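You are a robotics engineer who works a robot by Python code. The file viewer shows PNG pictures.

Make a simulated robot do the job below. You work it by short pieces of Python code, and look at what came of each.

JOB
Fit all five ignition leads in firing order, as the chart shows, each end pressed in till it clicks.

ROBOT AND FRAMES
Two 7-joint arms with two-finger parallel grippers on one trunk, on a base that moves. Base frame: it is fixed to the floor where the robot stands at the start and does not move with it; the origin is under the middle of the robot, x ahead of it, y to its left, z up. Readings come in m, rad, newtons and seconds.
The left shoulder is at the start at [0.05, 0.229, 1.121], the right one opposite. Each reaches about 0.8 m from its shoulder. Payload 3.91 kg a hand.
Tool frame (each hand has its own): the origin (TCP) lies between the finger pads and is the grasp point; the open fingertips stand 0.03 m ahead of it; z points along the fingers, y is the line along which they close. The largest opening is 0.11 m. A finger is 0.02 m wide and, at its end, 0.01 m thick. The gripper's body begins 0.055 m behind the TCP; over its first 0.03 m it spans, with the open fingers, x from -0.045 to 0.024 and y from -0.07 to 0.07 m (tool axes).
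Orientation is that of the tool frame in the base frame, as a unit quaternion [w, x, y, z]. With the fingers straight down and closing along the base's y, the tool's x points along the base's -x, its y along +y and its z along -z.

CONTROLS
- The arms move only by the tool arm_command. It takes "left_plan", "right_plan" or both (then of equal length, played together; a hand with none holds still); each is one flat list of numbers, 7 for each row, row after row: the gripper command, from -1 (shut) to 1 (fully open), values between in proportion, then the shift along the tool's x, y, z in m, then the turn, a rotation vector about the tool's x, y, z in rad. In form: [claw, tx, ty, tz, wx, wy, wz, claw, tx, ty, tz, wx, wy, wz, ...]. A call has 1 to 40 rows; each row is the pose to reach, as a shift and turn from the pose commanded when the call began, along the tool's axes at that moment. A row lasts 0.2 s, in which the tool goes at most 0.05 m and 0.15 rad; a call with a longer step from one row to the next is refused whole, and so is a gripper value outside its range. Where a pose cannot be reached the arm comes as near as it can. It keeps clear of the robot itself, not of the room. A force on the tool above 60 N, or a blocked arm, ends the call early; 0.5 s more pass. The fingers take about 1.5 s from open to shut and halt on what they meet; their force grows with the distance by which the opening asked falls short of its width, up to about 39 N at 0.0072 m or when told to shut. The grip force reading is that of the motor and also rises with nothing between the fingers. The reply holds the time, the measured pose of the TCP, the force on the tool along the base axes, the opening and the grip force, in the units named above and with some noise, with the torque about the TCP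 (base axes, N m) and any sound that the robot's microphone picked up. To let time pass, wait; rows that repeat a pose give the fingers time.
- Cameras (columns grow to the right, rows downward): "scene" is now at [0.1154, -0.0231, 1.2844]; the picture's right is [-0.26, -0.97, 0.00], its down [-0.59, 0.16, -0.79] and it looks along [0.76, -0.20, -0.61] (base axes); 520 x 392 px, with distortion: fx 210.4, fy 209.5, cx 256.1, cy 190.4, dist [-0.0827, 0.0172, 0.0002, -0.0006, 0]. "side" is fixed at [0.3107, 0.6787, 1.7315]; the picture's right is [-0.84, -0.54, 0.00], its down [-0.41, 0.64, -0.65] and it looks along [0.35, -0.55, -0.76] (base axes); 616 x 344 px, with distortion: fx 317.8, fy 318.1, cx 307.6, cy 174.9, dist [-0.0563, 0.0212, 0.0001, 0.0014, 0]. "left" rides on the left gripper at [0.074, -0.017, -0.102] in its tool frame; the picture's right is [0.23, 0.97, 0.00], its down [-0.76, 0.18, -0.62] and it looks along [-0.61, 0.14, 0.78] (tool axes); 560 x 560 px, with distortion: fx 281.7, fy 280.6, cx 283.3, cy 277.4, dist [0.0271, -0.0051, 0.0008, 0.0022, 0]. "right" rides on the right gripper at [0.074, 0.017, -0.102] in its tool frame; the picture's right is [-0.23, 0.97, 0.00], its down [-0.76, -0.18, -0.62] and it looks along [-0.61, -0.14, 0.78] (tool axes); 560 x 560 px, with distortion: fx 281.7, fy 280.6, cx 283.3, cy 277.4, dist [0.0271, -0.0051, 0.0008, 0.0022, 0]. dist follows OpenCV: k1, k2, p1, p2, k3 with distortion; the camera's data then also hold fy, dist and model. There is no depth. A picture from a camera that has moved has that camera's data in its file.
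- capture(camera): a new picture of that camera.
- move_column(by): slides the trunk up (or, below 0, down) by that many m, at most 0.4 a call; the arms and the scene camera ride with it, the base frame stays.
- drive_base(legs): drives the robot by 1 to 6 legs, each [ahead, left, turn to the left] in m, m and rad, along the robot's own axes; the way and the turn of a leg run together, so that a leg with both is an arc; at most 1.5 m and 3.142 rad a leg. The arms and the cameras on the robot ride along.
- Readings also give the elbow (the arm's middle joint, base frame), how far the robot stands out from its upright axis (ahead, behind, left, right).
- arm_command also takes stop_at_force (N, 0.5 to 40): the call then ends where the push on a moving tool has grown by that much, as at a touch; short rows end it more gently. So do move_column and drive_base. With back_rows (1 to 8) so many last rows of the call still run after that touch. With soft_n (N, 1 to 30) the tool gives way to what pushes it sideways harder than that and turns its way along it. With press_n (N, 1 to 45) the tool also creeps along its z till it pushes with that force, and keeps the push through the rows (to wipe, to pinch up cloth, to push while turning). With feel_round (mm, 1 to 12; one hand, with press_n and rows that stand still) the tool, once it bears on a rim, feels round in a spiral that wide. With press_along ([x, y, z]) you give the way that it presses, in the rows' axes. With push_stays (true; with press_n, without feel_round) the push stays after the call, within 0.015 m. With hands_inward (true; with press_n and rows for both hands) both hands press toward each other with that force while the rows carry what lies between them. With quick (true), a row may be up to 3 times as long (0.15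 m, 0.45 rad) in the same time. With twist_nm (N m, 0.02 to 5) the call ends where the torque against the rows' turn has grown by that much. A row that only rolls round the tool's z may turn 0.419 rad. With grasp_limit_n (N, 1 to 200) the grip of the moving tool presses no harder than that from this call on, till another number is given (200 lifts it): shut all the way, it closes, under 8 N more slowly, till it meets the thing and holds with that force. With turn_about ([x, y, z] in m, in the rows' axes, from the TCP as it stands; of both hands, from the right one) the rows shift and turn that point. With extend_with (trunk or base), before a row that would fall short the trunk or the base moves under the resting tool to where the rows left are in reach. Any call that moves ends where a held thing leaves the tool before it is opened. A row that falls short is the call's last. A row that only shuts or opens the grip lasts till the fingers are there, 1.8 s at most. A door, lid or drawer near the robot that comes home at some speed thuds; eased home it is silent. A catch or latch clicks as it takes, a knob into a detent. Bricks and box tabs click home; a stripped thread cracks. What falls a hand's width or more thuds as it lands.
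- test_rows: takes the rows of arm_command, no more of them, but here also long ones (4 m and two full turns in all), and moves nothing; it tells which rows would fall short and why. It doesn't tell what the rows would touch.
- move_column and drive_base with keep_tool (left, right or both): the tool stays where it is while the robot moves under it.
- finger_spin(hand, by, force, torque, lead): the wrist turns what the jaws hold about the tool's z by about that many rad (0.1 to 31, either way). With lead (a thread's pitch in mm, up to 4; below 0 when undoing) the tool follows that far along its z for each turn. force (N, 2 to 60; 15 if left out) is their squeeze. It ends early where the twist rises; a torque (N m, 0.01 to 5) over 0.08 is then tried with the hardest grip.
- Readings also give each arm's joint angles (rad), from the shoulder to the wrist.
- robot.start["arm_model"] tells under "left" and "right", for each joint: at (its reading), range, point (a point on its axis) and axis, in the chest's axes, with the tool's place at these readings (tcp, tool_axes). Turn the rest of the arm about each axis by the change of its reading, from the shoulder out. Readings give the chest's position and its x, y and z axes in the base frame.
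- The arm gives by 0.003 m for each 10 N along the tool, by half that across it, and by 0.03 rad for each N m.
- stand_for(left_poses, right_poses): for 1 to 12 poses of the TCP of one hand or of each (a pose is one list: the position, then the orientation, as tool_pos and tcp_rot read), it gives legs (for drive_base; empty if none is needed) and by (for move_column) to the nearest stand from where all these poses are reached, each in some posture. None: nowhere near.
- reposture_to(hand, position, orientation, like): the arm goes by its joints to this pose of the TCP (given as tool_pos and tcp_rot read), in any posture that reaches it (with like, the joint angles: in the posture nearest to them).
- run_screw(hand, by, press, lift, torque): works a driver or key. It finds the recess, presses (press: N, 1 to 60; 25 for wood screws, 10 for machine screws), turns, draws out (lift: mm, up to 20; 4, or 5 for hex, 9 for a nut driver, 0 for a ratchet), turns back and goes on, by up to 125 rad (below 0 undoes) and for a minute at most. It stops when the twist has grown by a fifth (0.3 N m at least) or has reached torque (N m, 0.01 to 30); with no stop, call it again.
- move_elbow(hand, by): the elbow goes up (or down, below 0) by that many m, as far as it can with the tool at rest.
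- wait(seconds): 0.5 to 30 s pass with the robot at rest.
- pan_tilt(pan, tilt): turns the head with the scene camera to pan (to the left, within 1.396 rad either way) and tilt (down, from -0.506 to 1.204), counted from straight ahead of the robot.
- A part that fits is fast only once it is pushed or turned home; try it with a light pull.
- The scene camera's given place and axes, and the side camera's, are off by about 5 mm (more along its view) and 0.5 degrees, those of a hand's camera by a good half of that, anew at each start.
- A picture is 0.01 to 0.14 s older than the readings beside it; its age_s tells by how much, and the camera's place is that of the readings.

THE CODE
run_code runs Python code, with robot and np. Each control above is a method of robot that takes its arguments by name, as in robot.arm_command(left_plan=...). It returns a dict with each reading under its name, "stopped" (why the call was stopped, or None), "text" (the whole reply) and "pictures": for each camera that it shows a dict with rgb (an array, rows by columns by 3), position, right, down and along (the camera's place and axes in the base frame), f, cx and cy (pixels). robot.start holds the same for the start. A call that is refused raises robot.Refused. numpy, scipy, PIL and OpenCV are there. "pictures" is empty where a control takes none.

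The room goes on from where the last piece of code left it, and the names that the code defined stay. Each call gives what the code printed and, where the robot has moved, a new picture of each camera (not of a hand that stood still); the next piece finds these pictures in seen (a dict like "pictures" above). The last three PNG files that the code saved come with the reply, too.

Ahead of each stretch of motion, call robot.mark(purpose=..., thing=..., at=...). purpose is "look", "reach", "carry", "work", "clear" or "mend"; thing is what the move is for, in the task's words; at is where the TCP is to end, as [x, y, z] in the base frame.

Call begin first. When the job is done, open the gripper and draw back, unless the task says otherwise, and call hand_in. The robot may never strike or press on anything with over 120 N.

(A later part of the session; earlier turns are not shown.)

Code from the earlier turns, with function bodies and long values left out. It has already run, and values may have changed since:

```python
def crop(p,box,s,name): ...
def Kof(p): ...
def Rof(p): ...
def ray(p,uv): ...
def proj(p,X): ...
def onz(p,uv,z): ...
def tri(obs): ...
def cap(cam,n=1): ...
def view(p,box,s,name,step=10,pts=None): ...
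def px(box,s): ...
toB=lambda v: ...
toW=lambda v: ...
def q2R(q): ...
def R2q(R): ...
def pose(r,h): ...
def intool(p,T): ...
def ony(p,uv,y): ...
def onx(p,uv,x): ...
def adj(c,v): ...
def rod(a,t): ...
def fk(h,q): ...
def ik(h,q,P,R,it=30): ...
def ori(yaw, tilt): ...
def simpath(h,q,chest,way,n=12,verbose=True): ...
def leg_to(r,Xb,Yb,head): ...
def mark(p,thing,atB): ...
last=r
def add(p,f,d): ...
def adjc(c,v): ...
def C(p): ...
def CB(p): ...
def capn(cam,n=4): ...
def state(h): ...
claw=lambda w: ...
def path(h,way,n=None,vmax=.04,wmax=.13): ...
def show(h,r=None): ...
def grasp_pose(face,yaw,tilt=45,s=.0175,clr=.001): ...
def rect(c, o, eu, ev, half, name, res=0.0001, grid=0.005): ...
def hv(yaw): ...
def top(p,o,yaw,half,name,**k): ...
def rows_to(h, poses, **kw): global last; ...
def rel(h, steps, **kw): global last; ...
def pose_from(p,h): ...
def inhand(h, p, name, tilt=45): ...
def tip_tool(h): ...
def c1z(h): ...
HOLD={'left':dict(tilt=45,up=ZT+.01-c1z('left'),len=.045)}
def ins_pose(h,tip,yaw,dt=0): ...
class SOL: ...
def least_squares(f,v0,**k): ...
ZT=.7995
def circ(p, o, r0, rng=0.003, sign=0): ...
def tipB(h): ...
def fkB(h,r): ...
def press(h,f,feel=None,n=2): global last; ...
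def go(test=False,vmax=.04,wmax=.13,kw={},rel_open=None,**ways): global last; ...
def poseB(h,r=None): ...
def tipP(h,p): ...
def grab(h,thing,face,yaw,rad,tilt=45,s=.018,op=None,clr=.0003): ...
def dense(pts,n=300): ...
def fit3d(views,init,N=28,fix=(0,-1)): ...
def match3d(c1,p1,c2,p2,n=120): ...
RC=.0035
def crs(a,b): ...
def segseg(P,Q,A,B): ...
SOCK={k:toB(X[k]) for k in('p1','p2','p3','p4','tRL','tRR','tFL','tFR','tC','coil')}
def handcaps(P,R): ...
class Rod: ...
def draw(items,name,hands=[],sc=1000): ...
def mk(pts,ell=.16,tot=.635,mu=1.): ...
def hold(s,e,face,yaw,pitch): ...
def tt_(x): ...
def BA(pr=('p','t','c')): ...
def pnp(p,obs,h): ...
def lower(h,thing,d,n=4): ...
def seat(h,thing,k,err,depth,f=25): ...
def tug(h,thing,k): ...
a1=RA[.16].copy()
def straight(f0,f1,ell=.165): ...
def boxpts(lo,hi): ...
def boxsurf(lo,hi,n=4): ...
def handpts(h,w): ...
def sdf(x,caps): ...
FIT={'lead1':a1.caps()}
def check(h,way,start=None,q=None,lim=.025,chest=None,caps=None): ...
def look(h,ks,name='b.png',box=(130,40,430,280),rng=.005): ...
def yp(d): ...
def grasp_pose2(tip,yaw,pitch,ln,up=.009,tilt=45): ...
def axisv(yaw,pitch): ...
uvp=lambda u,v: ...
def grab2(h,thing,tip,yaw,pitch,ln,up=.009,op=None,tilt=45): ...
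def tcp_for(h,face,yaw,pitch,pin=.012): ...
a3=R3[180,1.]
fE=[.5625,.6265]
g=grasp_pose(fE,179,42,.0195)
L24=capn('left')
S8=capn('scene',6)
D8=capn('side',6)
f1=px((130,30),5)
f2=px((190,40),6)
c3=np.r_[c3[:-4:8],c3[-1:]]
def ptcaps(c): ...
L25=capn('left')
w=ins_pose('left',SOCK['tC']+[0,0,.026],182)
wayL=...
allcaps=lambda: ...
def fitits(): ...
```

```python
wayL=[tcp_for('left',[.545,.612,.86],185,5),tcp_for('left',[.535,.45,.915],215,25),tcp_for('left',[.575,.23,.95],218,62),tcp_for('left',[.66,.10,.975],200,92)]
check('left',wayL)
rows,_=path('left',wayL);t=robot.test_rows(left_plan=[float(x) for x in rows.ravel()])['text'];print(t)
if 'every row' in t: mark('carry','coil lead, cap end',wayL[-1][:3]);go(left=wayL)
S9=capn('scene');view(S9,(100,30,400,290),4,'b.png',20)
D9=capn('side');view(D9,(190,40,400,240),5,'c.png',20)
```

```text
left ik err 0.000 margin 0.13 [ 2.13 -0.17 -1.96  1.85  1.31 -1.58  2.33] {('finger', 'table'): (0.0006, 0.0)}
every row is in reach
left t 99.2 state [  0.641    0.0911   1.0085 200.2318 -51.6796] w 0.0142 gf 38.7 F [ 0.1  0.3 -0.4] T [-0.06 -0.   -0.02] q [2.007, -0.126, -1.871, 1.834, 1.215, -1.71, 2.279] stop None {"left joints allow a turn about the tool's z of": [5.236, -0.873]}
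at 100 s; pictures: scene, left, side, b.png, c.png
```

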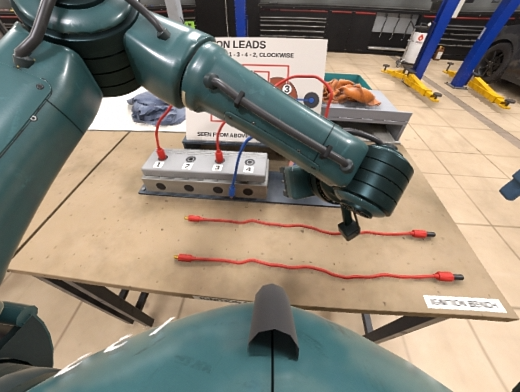

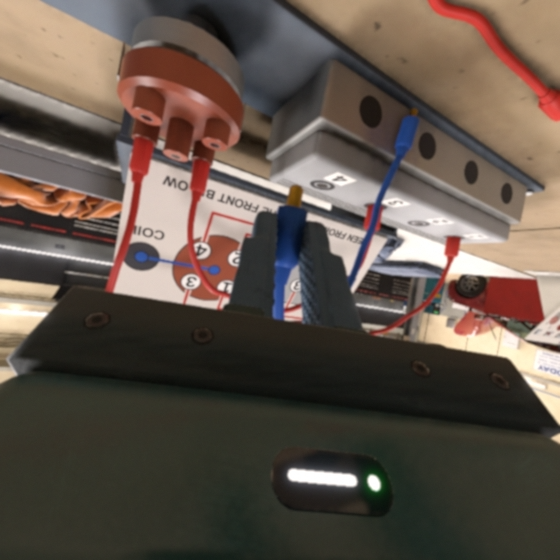

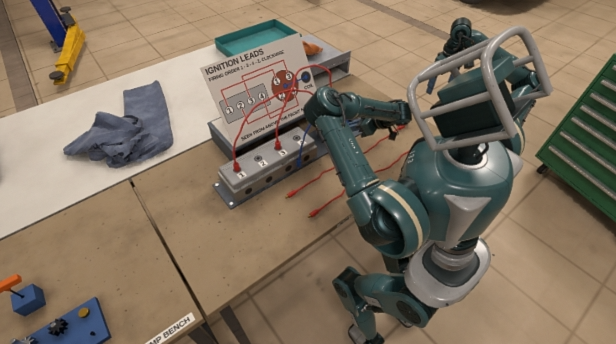

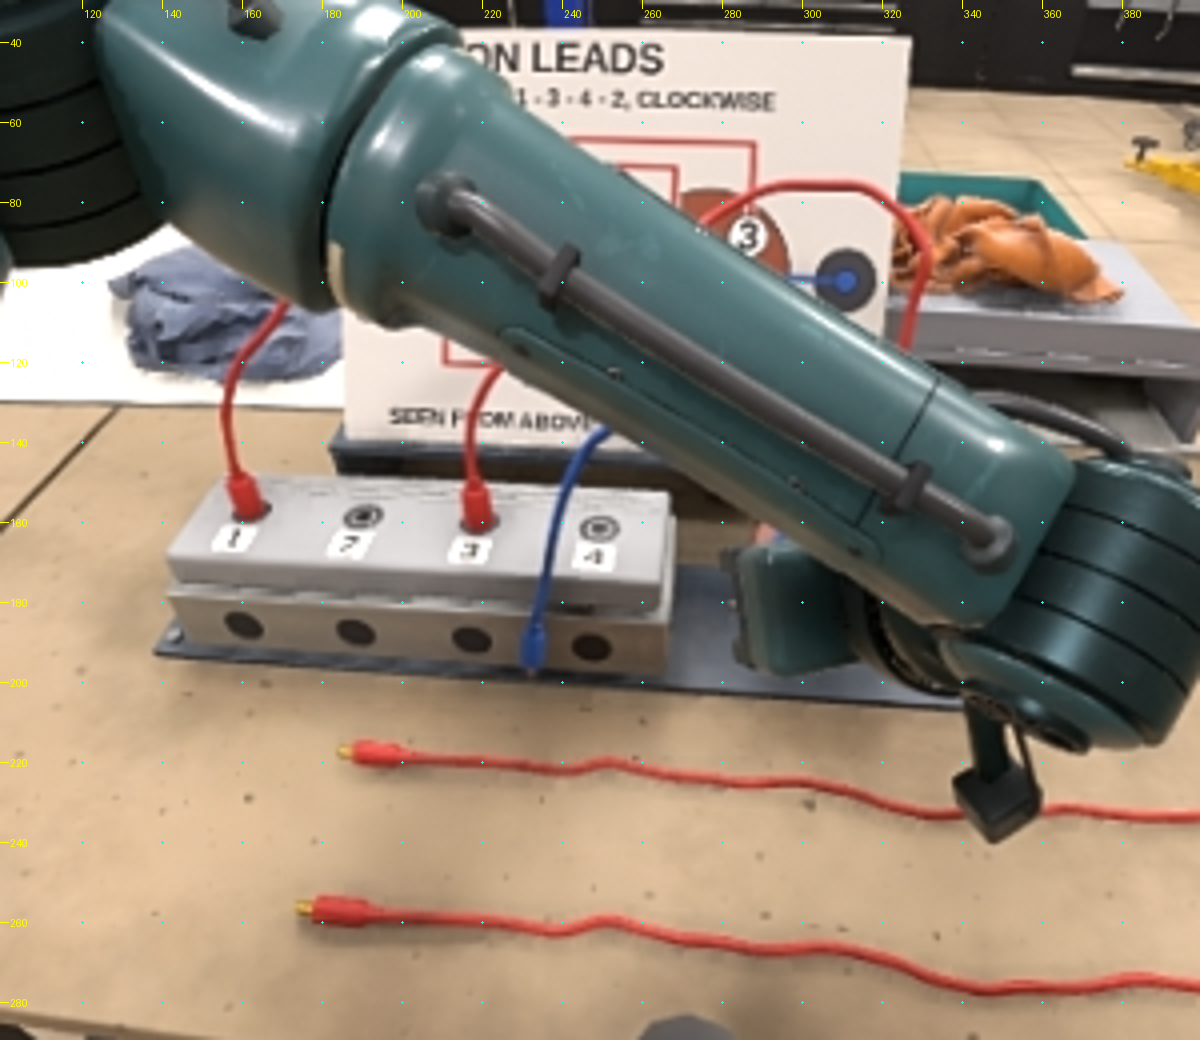

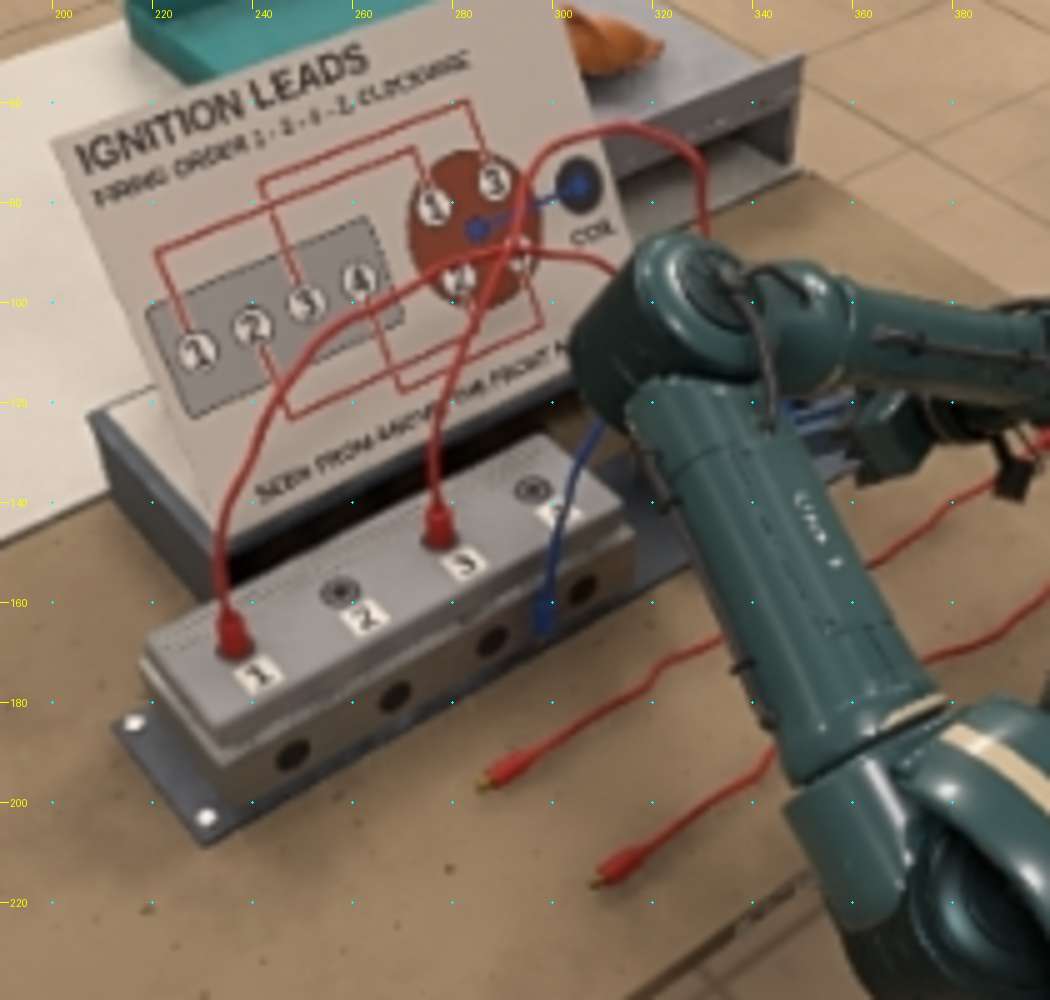

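```python
L26=capn('left');f1=px((100,30),4);f2=px((190,40),5)
fc=tri([(CB(S9),f1(532,668)),(CB(D9),f2(542,631)),(CB(L26),(411.5,117))]);bk=tri([(CB(S9),f1(534,630)),(CB(D9),f2(544,603)),(CB(L26),(403,146))]);print(fc,bk,yp(fc[0]-bk[0]));f0=tipB('left')+[0,0,.012];print(f0)
for ell,mb in((.175,.2),(.175,.25),(.16,.2),(.15,.2),(.15,.15)):
    e=mk([f0,f0+[0,0,.06],(f0+fc[0])/2*[1,1,0]+[0,0,1.07],fc[0]+[-.01,-.03,.12],fc[0]],ell,.408);e.m[[0,-1]]=mb;e.m[[1,-2]]=mb*.6;e.hold(0,f0,200,90)
    for k in range(20):e.relax([],10)
    print(ell,mb,e.end(1),np.linalg.norm((e.x[-1]-f0)[:2]))
print(np.linalg.norm((fc[0]-f0)[:2]))
```

```text
(array([0.74  , 0.2547, 0.8246]), [array([-0.6, -1.1]), array([0.5, 0.4]), array([-0.5, -1.7])]) (array([0.7419, 0.2518, 0.8564]), [array([-1. ,  0.3]), array([ 0.3, -0.3]), array([-1.5, -0.6])]) (np.float64(123.84714280336252), np.float64(83.71846227568687), np.float64(0.032013726410588625))
[0.6628 0.0993 0.9769]
0.175 0.2 [ 0.741   0.2973  0.8378 68.4551 71.2216] 0.21291827319631723
0.175 0.25 [ 0.741   0.2743  0.8154 65.9528 76.337 ] 0.19170532518078784
0.16 0.2 [ 0.741   0.2667  0.8084 65.0547 77.9521] 0.18480008987835742
0.15 0.2 [ 0.7411  0.2609  0.8079 64.2885 79.8472] 0.1795396209846562
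0.15 0.15 [ 0.741   0.2678  0.8084 65.2312 77.7094] 0.18574479372124283
0.1734961824539112
at 100 s; pictures: none, as the robot has not moved
```

```python
def safe_go(h,way,purpose,thing,**k):
    check(h,way);rows,_=path(h,way,None,k.get('vmax',.04),k.get('wmax',.13));t=robot.test_rows(**{h+'_plan':[float(x) for x in rows.ravel()]})['text'];print(len(rows),t)
    assert 'every row' in t
    mark(purpose,thing,way[-1][:3]);go(**{h:way},**k)
wayL=[tcp_for('left',[.765,.058,.985],185,106)]
safe_go('left',wayL,'carry','coil lead, cap end',vmax=.025)
S10=capn('scene');view(S10,(100,30,400,290),4,'b.png',20)
D10=capn('side');view(D10,(190,40,400,240),5,'c.png',20)
```

```text
left ik err 0.000 margin 0.26 [ 1.84 -0.1  -1.93  1.66  0.71 -1.56  2.  ] {}
6 every row is in reach
left t 101.2 state [  0.7352   0.0555   1.0093 184.8847 -66.1237] w 0.0142 gf 38.3 F [0.1 0.4 0.1] T [-0.03  0.01 -0.01] q [1.988, -0.169, -2.061, 1.655, 0.843, -1.445, 2.114] stop None {"left joints allow a turn about the tool's z of": [1.571, -2.094]}
at 102 s; pictures: scene, left, side, b.png, c.png
```

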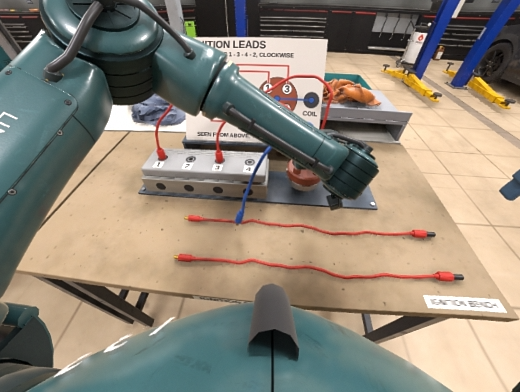

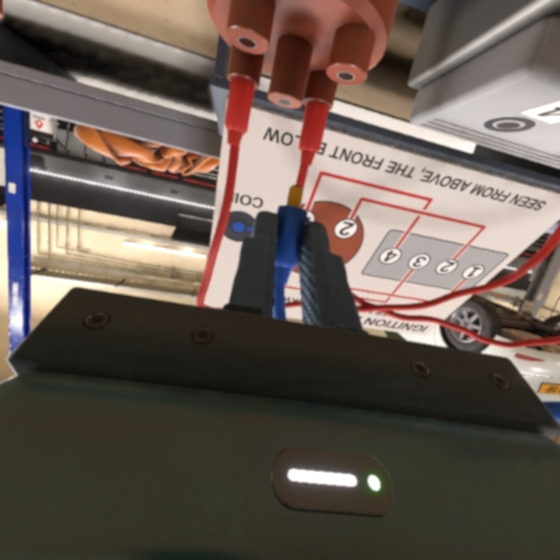

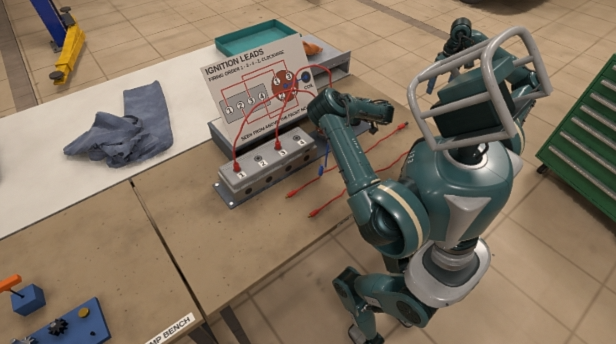

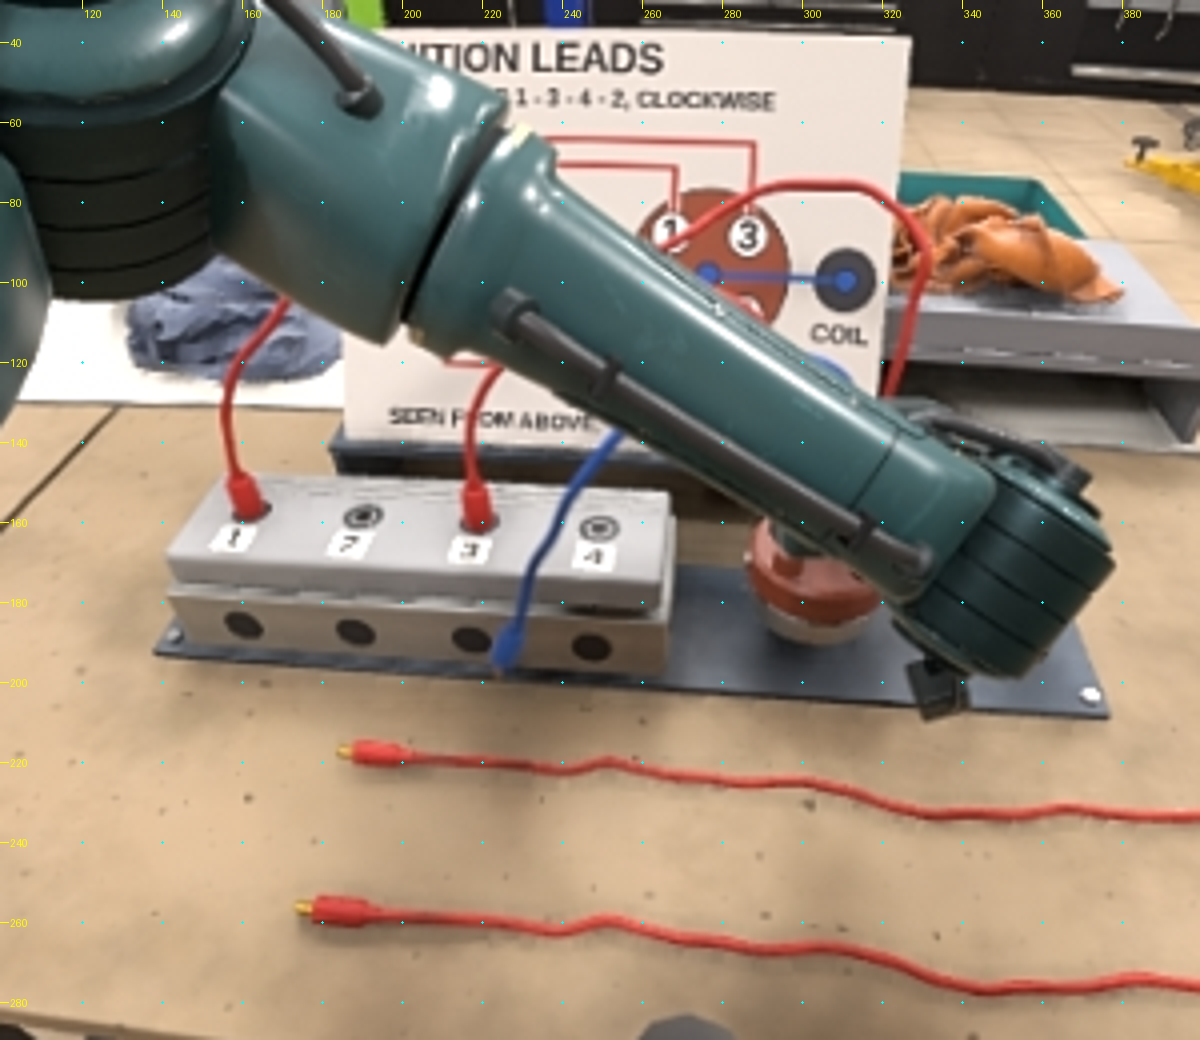

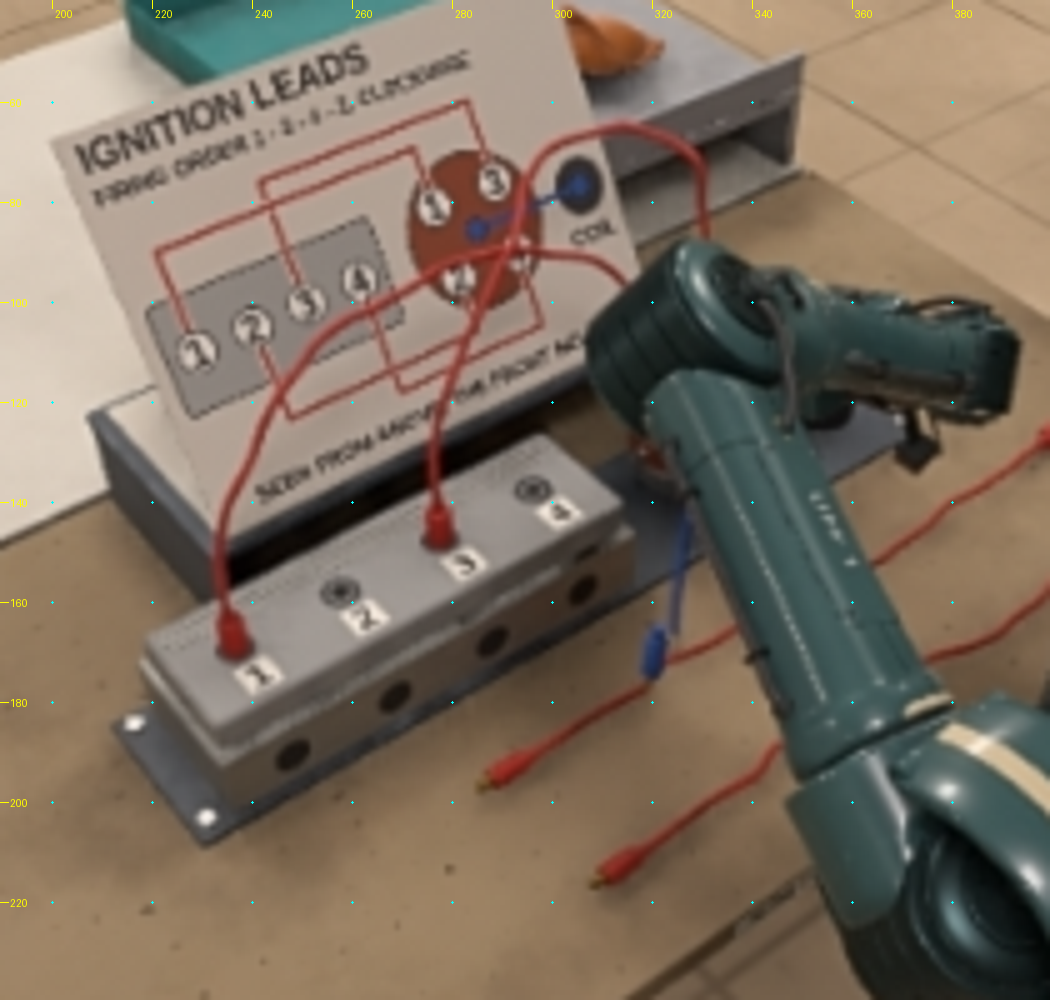

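```python
S10=capn('scene',2);view(S10,(180,130,300,250),8,'b.png',10)
D10=capn('side',2);view(D10,(280,130,360,200),12,'c.png',10)
```

```text
at 104 s; pictures: b.png, c.png
```

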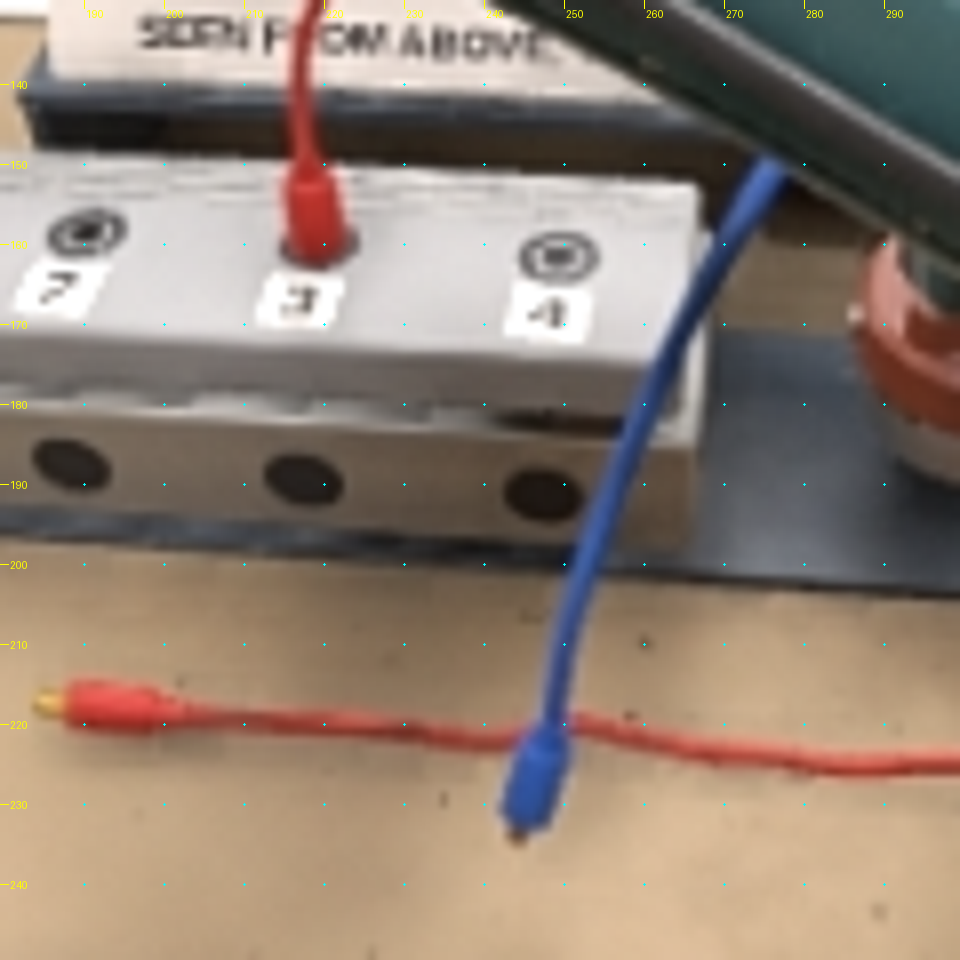

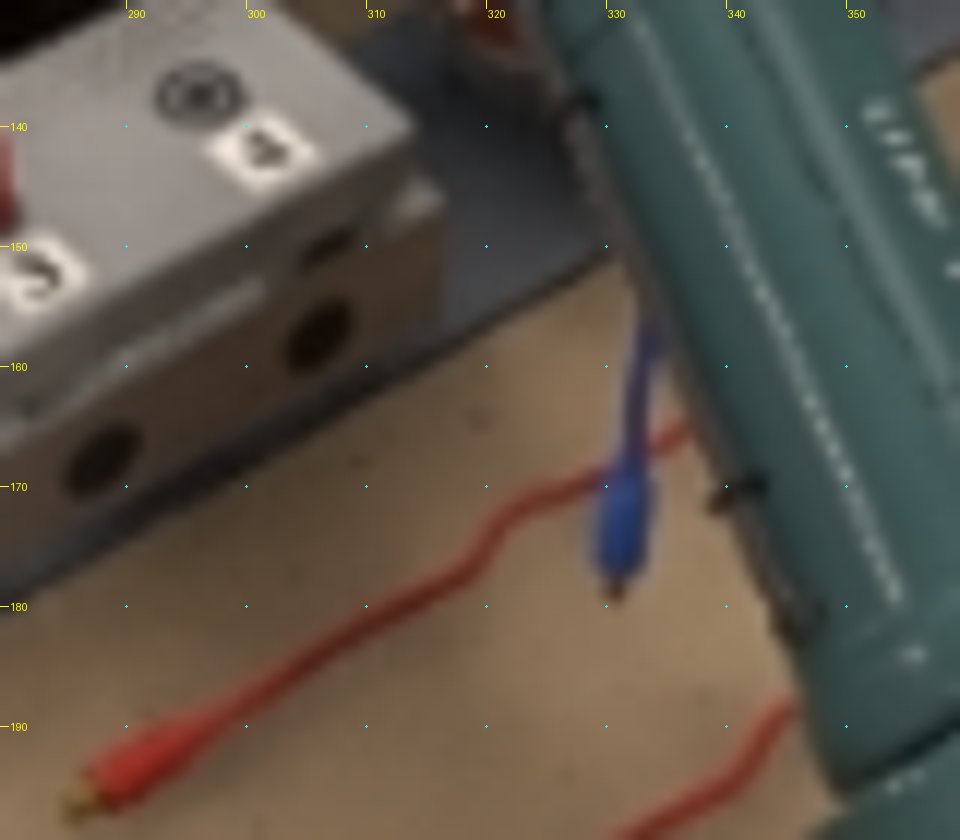

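```python
f1=px((180,130),8);f2=px((280,130),12)
tp=tri([(CB(S10),f1(516,839)),(CB(D10),f2(614,597))]);bk=tri([(CB(S10),f1(546,750)),(CB(D10),f2(627,497))]);print(tp,bk,yp(tp[0]-bk[0]))
f0=tipB('left')-axisv(185,106)*.012;fc=tp[0]+(bk[0]-tp[0])*.28;print(f0,fc,np.linalg.norm((fc-f0)[:2]))
for ell,mb in((.175,.15),(.175,.12),(.16,.1),(.15,.06)):
    e=mk([f0,f0+[-.015,0,.06],(f0+fc)/2*[1,1,0]+[0,0,1.07],fc+[.02,-.02,.1],fc],ell,.408);e.m[[0,-1]]=mb;e.m[[1,-2]]=mb*.6;hc=e.hold(0,f0,185,106)
    for k in range(20):e.relax(hc,10)
    print(ell,mb,e.end(1),np.linalg.norm((e.x[-1]-f0)[:2]))
    e.move(0,[[*f0,185,106],[*(SOCK['tC']+[-.005,0,.028]),183,102],[*(SOCK['tC']+[0,0,.019]),182,90]],allcaps(),False);print('   ',e.end(1))
    e.move(0,[[*(SOCK['tC']+[0,0,.019]),182,90],[*SOCK['tC'],182,90]],allcaps());print('   ',e.end(1))
```

```text
(array([0.6114, 0.2016, 0.827 ]), [array([ 0. , -0.2]), array([0. , 0.1])]) (array([0.6201, 0.1923, 0.8612]), [array([-0.1,  0.3]), array([-0.1, -0.2])]) (np.float64(133.02413706004145), np.float64(69.73272545158736), np.float64(0.03649723214615031))
[0.765  0.0586 0.9846] [0.6138 0.199  0.8366] 0.20628580319086082
0.175 0.15 [  0.5752   0.1946   0.8293 140.8686  68.3419] 0.23351214191958333
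    [  0.6491   0.2224   0.8289 134.3952  63.989 ]
    [  0.6563   0.2333   0.8163 130.2845  62.9404]
0.175 0.12 [  0.5674   0.2297   0.8683 135.8054  60.2875] 0.26143988221514775
    [  0.649    0.2543   0.8652 128.6072  55.5109]
    [  0.6518   0.2574   0.8476 127.6399  55.2558]
0.16 0.1 [  0.5739   0.1956   0.8288 140.829   67.5918] 0.23511196780921245
    [  0.6436   0.2178   0.8247 136.384   63.5687]
    [  0.6529   0.2321   0.8133 131.0697  62.3067]
0.15 0.06 [  0.5658   0.2028   0.8354 140.7659  63.9582] 0.24594393473690682
    [  0.6408   0.2363   0.8408 133.0921  58.1414]
    [  0.6481   0.2466   0.8275 129.7642  57.1094]
at 104 s; pictures: none, as the robot has not moved
```

```python
wayL=[tcp_for('left',SOCK['tC']+[-.007,0,.033],183,102),ins_pose('left',SOCK['tC']+[0,0,.008],182)]
safe_go('left',wayL,'carry','coil lead, cap end',vmax=.025,wmax=.1)
L27,ob=look('left',('tFL','tFR','tC'),box=(150,60,450,280));e1=pnp(L27,ob,'left')-SOCK['tC'];e2=tipB('left')-SOCK['tC'];err=.7*e1+.3*e2;print(e1,e2)
if np.hypot(*err[:2])<.0035 and np.linalg.norm(e1-e2)<.003:
    seat('left','coil lead, cap end into the centre tower','tC',err,.012)
    if last.get('heard')=='snap': tug('left','coil lead, cap end','tC')
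L28=capn('left');inhand('left',L28,'a.png',40)
```

```text
left ik err 0.000 margin 0.25 [ 1.59 -0.04 -1.68  1.37  0.74 -1.41  1.57] {('finger', 'lead3'): (0.0115, 1.9), ('finger', 'lead1'): (0.0141, 2.0)}
6 every row is in reach
left t 105.3 state [  0.7902   0.0482   0.9722 182.0767 -49.7613] w 0.0142 gf 39.0 F [-0.2  0.2 -0.3] T [-0.06 -0.03 -0.01] q [1.88, -0.136, -2.035, 1.365, 1.058, -1.168, 1.772] stop None {"left joints allow a turn about the tool's z of": [4.363, -2.094]}
tFL [0.0007 0.0005 0.    ] [372.4243 142.1443] r 3.9 sc 32
tFR [0.0003 0.0003 0.    ] [255.9244 108.6394] r 4.0 sc 35
tC [0.001  0.0005 0.    ] [297.283  175.4068] r 3.9 sc 13
pnp [ 0.4 -0.3 -0.3  0.8 -0.  -0.6 -0.2 -0.2 -0.1  0.2  0.3 -0.5]
[-0.0009  0.0007  0.0066] [-0.0003  0.0001  0.0067]
left t 106.0 state [  0.7903   0.0489   0.968  181.9591 -49.8951] w 0.0142 gf 39.2 F [-0.   0.1 -0.4] T [-0.08 -0.05  0.01] q [1.871, -0.138, -2.04, 1.365, 1.045, -1.164, 1.778] stop None {"left joints allow a turn about the tool's z of": [4.189, -2.094]}
left t 109.5 state [  0.7881   0.0467   0.9527 182.1841 -52.3147] w 0.0142 gf 38.8 F [-4.3  1.8  3.9] T [0.07 0.05 0.03] q [1.834, -0.152, -2.065, 1.374, 0.963, -1.178, 1.845] stop stopped in row 2 (left hand): it sank and bears again, or is held from two sides; the commanded pose is now the measured one {'left_mean force': [-2.21, 0.39, 8.18], 'right_mean force': [0.13, -0.18, -0.12], "left joints allow a turn about the tool's z of": [2.967, -2.094], 'the left tool went since the first touch': [-0.0016, 0.0004, -0.0095], 'heard': 'snap', 'stopped in row 2 (left hand)': 'it sank and bears again, or is held from two sides; the commanded pose is now the measured one'}
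tip [-0.0005 -0.0012 -0.0119]
left t 111.2 state [  0.7877   0.0474   0.9533 182.1854 -51.6826] w 0.0142 gf 38.5 F [-1.3  0.2 -4.4] T [-0.    0.16  0.04] q [1.834, -0.147, -2.056, 1.375, 0.972, -1.182, 1.833] stop stopped in row 6 (left hand): the force on the tool changed by as much as was asked; the commanded pose now lies on the row's line, as far along as the tool got {"left joints allow a turn about the tool's z of": [2.967, -2.094], 'stopped in row 6 (left hand)': "the force on the tool changed by as much as was asked; the commanded pose now lies on the row's line, as far along as the tool got"}
tip [-0.0013 -0.0005 -0.0115]
at 111 s; pictures: scene, left, side, b.png, a.png
```

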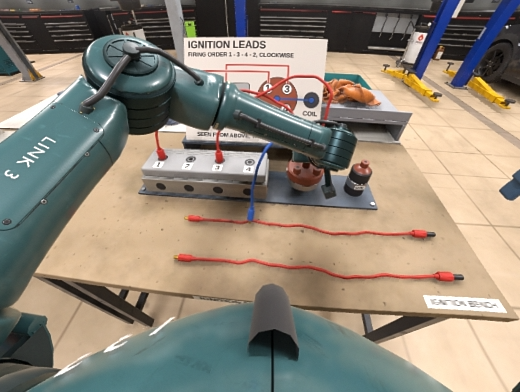

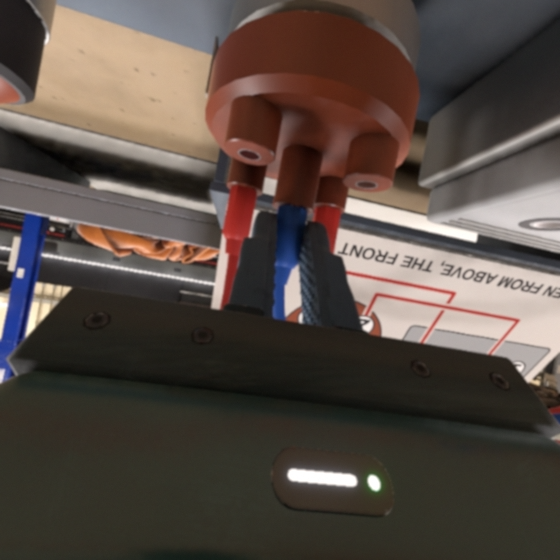

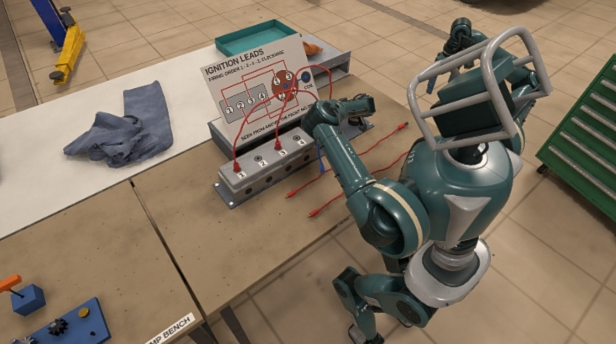

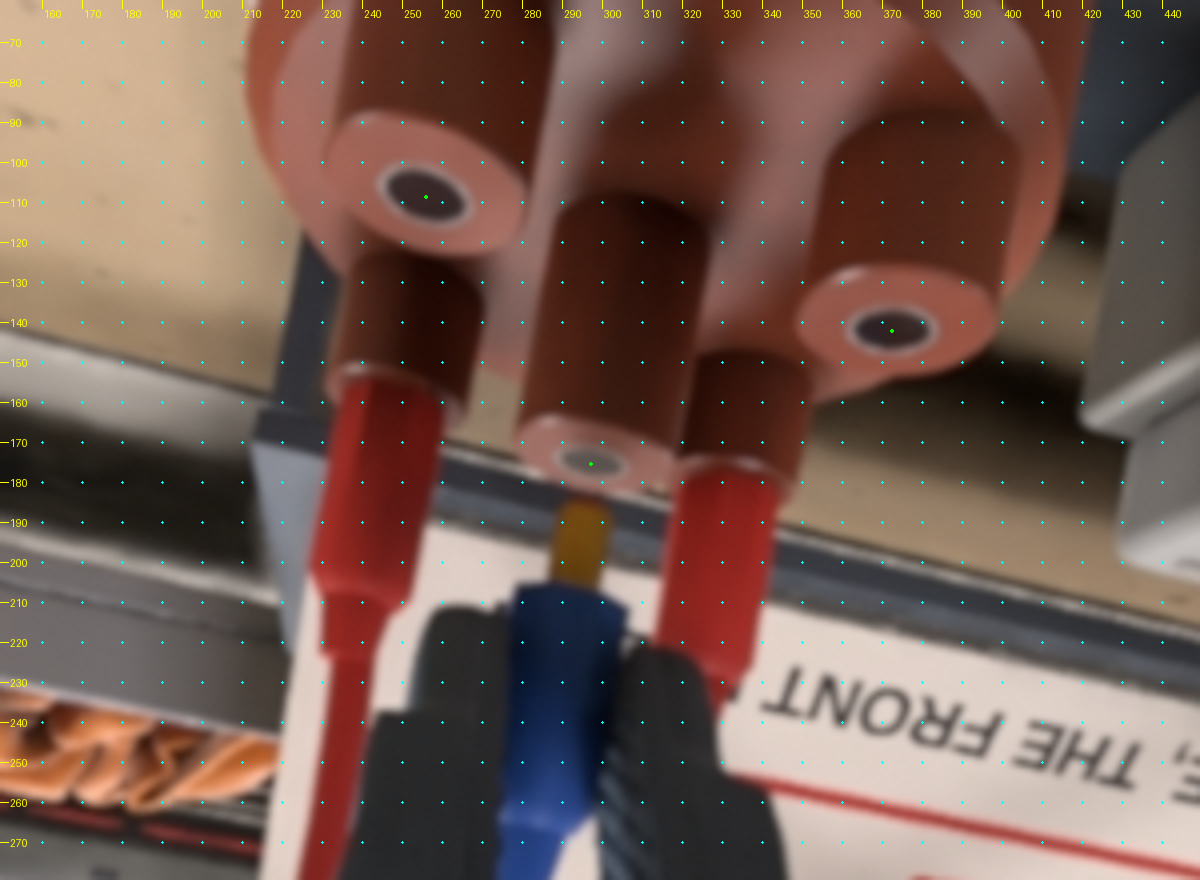

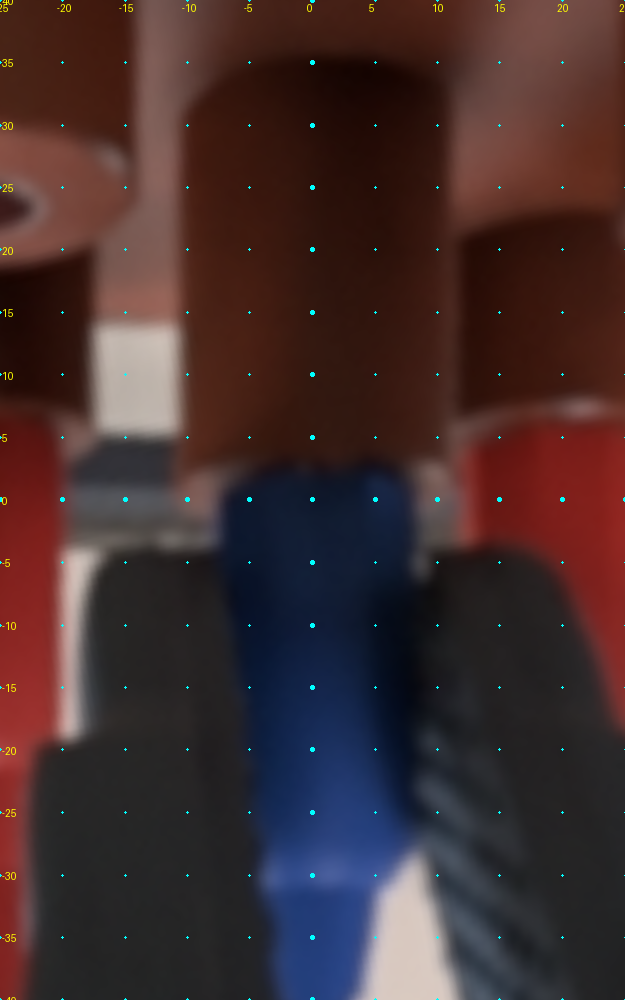

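```python
mark('clear','coil lead, cap end',state('left')[:3]);rel('left',[[0,0,0,.023]])
S11=capn('scene',6);view(S11,(225,180,280,235),16,'b.png',5)
D11=capn('side',6);view(D11,(300,140,345,185),18,'c.png',5)
```

```text
left t 112.6 state [  0.7885   0.0471   0.9542 182.217  -51.5855] w 0.0235 gf 0.1 F [-0.4 -0.1 -0.2] T [0.02 0.01 0.  ] q [1.833, -0.147, -2.054, 1.372, 0.974, -1.18, 1.831] stop None {'left_mean force': [-0.17, -0.22, -0.5], 'right_mean force': [0.18, 0.12, -0.12], "left joints allow a turn about the tool's z of": [2.967, -2.094]}
at 113 s; pictures: scene, left, side, b.png, c.png
```

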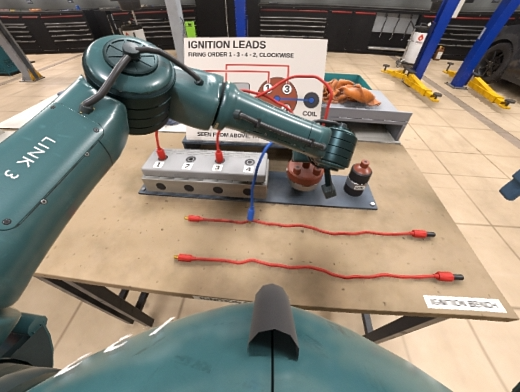

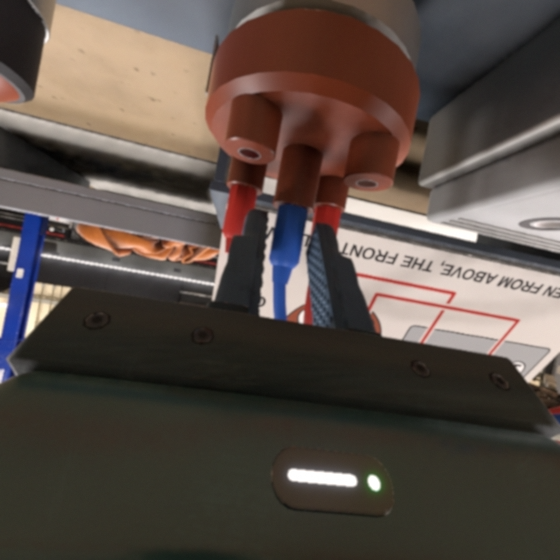

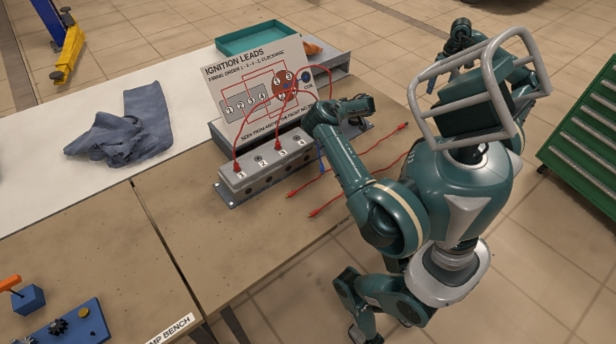

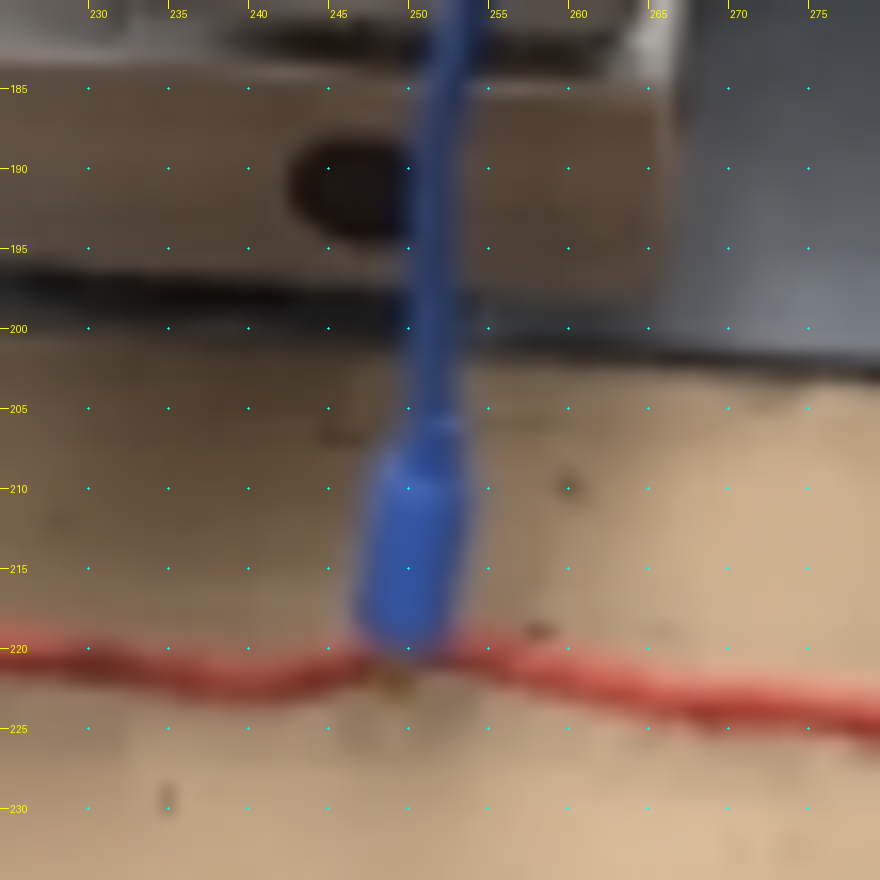

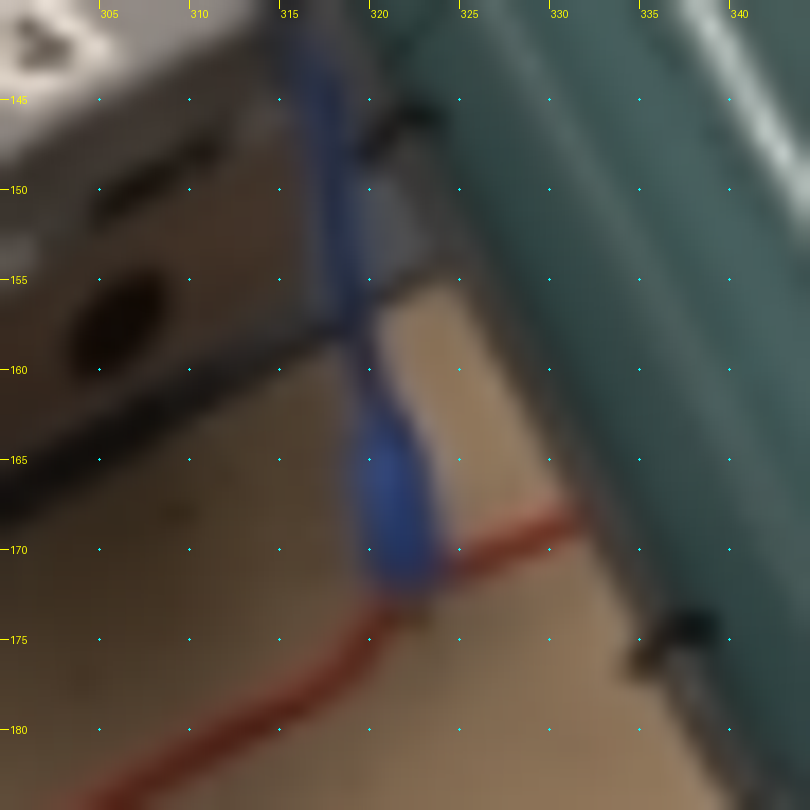

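```python
f1=px((225,180),16);f2=px((300,140),18)
tp=tri([(CB(S11),f1(393,690)),(CB(D11),f2(412,617))]);bk=tri([(CB(S11),f1(420,480)),(CB(D11),f2(390,462))]);nk=tri([(CB(S11),f1(430,420)),(CB(D11),f2(378,412))])
for a in(tp,bk,nk):print(a)
print(yp(tp[0]-bk[0]),yp(tp[0]-nk[0]))
fc=tp[0]+(bk[0]-tp[0])*.28;f0=SOCK['tC']
eB=mk([f0,f0+[0,0,.06],(f0+fc)/2*[1,1,0]+[0,0,1.0],nk[0],fc],.17,.408);eB.m[[0,-1]]=.17;eB.m[[1,-2]]=.1;eB.hold(0,f0,182,90);eB.hold(1,fc,*yp(tp[0]-nk[0])[:2])
for k in range(10):eB.relax([],10)
FIT['blue']=eB.caps();print(eB.x[::2])
wayL=[[.745,.04,.99,182,-50,.023],[.62,.05,1.07,178,-30,.025],[.55,.26,1.07,160,-5,.03],[.55,.47,1.03,130,12,.032]]
check('left',wayL,lim=.04);go(test=True,left=wayL)
```

```text
(array([0.6643, 0.1958, 0.8048]), [array([ 0.1, -0.4]), array([0.1, 0.3])])
(array([0.679 , 0.1923, 0.841 ]), [array([-0. ,  0.2]), array([-0.1, -0.1])])
(array([0.6848, 0.191 , 0.8502]), [array([-0.,  0.]), array([-0.,  0.])])
(np.float64(166.59292927877257), np.float64(67.23048908750945), np.float64(0.039275540016411724)) (np.float64(166.84585338502708), np.float64(65.0482967967207), np.float64(0.050092386209686195))
[[0.8123 0.0493 0.9214]
 [0.8083 0.055  0.988 ]
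 [0.7898 0.0814 1.0156]
 [0.7647 0.1164 1.0169]
 [0.7417 0.147  0.9954]
 [0.7236 0.1683 0.9606]
 [0.7093 0.181  0.9199]
 [0.6953 0.188  0.8776]
 [0.6684 0.1948 0.8149]]
left ik err 0.000 margin 0.12 [ 2.14  1.24 -1.87  2.14  1.85 -1.89  0.01] {('finger', 'cap'): (0.0387, 0.0), ('finger', 'tRL'): (0.0302, 0.0), ('finger', 'tRR'): (0.0287, 0.0), ('finger', 'tFL'): (0.0209, 0.0), ('finger', 'tFR'): (0.0212, 0.0), ('finger', 'tC'): (0.0064, 0.0), ('finger', 'lead1'): (0.0137, 0.0), ('finger', 'lead3'): (0.0115, 0.0), ('finger', 'blue'): (0.0002, 0.2), ('body', 'blue'): (0.0092, 0.0)}
18 rows every row is in reach
at 113 s; pictures: scene, side
```

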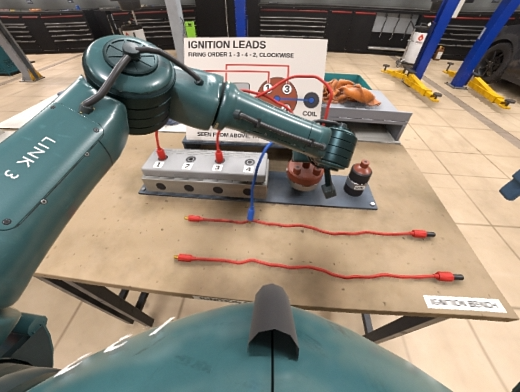

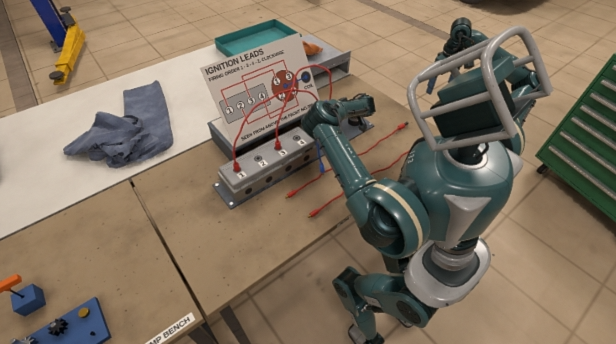

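```python
wayL=[[.74,.044,.982,182,-50,.023],[.63,.06,1.01,178,-32,.025],[.565,.26,1.01,160,-8,.03],[.57,.50,.98,125,12,.032]]
safe_go('left',wayL,'clear','coil lead, cap end')
S12=capn('scene',6);view(S12,(225,180,280,235),16,'b.png',5,pts=proj(CB(S12),[tp[0],bk[0],nk[0]]))
D12=capn('side',6);view(D12,(300,140,345,185),18,'c.png',5,pts=proj(CB(D12),[tp[0],bk[0],nk[0]]))
```

```text
left ik err 0.000 margin 0.21 [ 1.99  1.3  -1.89  2.09  1.67 -1.8  -0.19] {('finger', 'tFL'): (0.0209, 0.0), ('finger', 'tFR'): (0.0212, 0.0), ('finger', 'tC'): (0.0064, 0.0), ('finger', 'lead1'): (0.0137, 0.0), ('finger', 'lead3'): (0.0115, 0.0), ('finger', 'blue'): (0.0013, 0.0), ('body', 'blue'): (0.0092, 0.0)}
18 every row is in reach
left t 116.7 state [  0.5724   0.4997   0.9777 124.9617  11.6107] w 0.0325 gf 0.0 F [ 0.  -0.1  0.1] T [ 0.01 -0.02 -0.01] q [1.934, 1.304, -1.829, 2.091, 1.653, -1.801, -0.19] stop None {"left joints allow a turn about the tool's z of": [2.793, -3.142]}
at 117 s; pictures: scene, left, side, b.png, c.png
```

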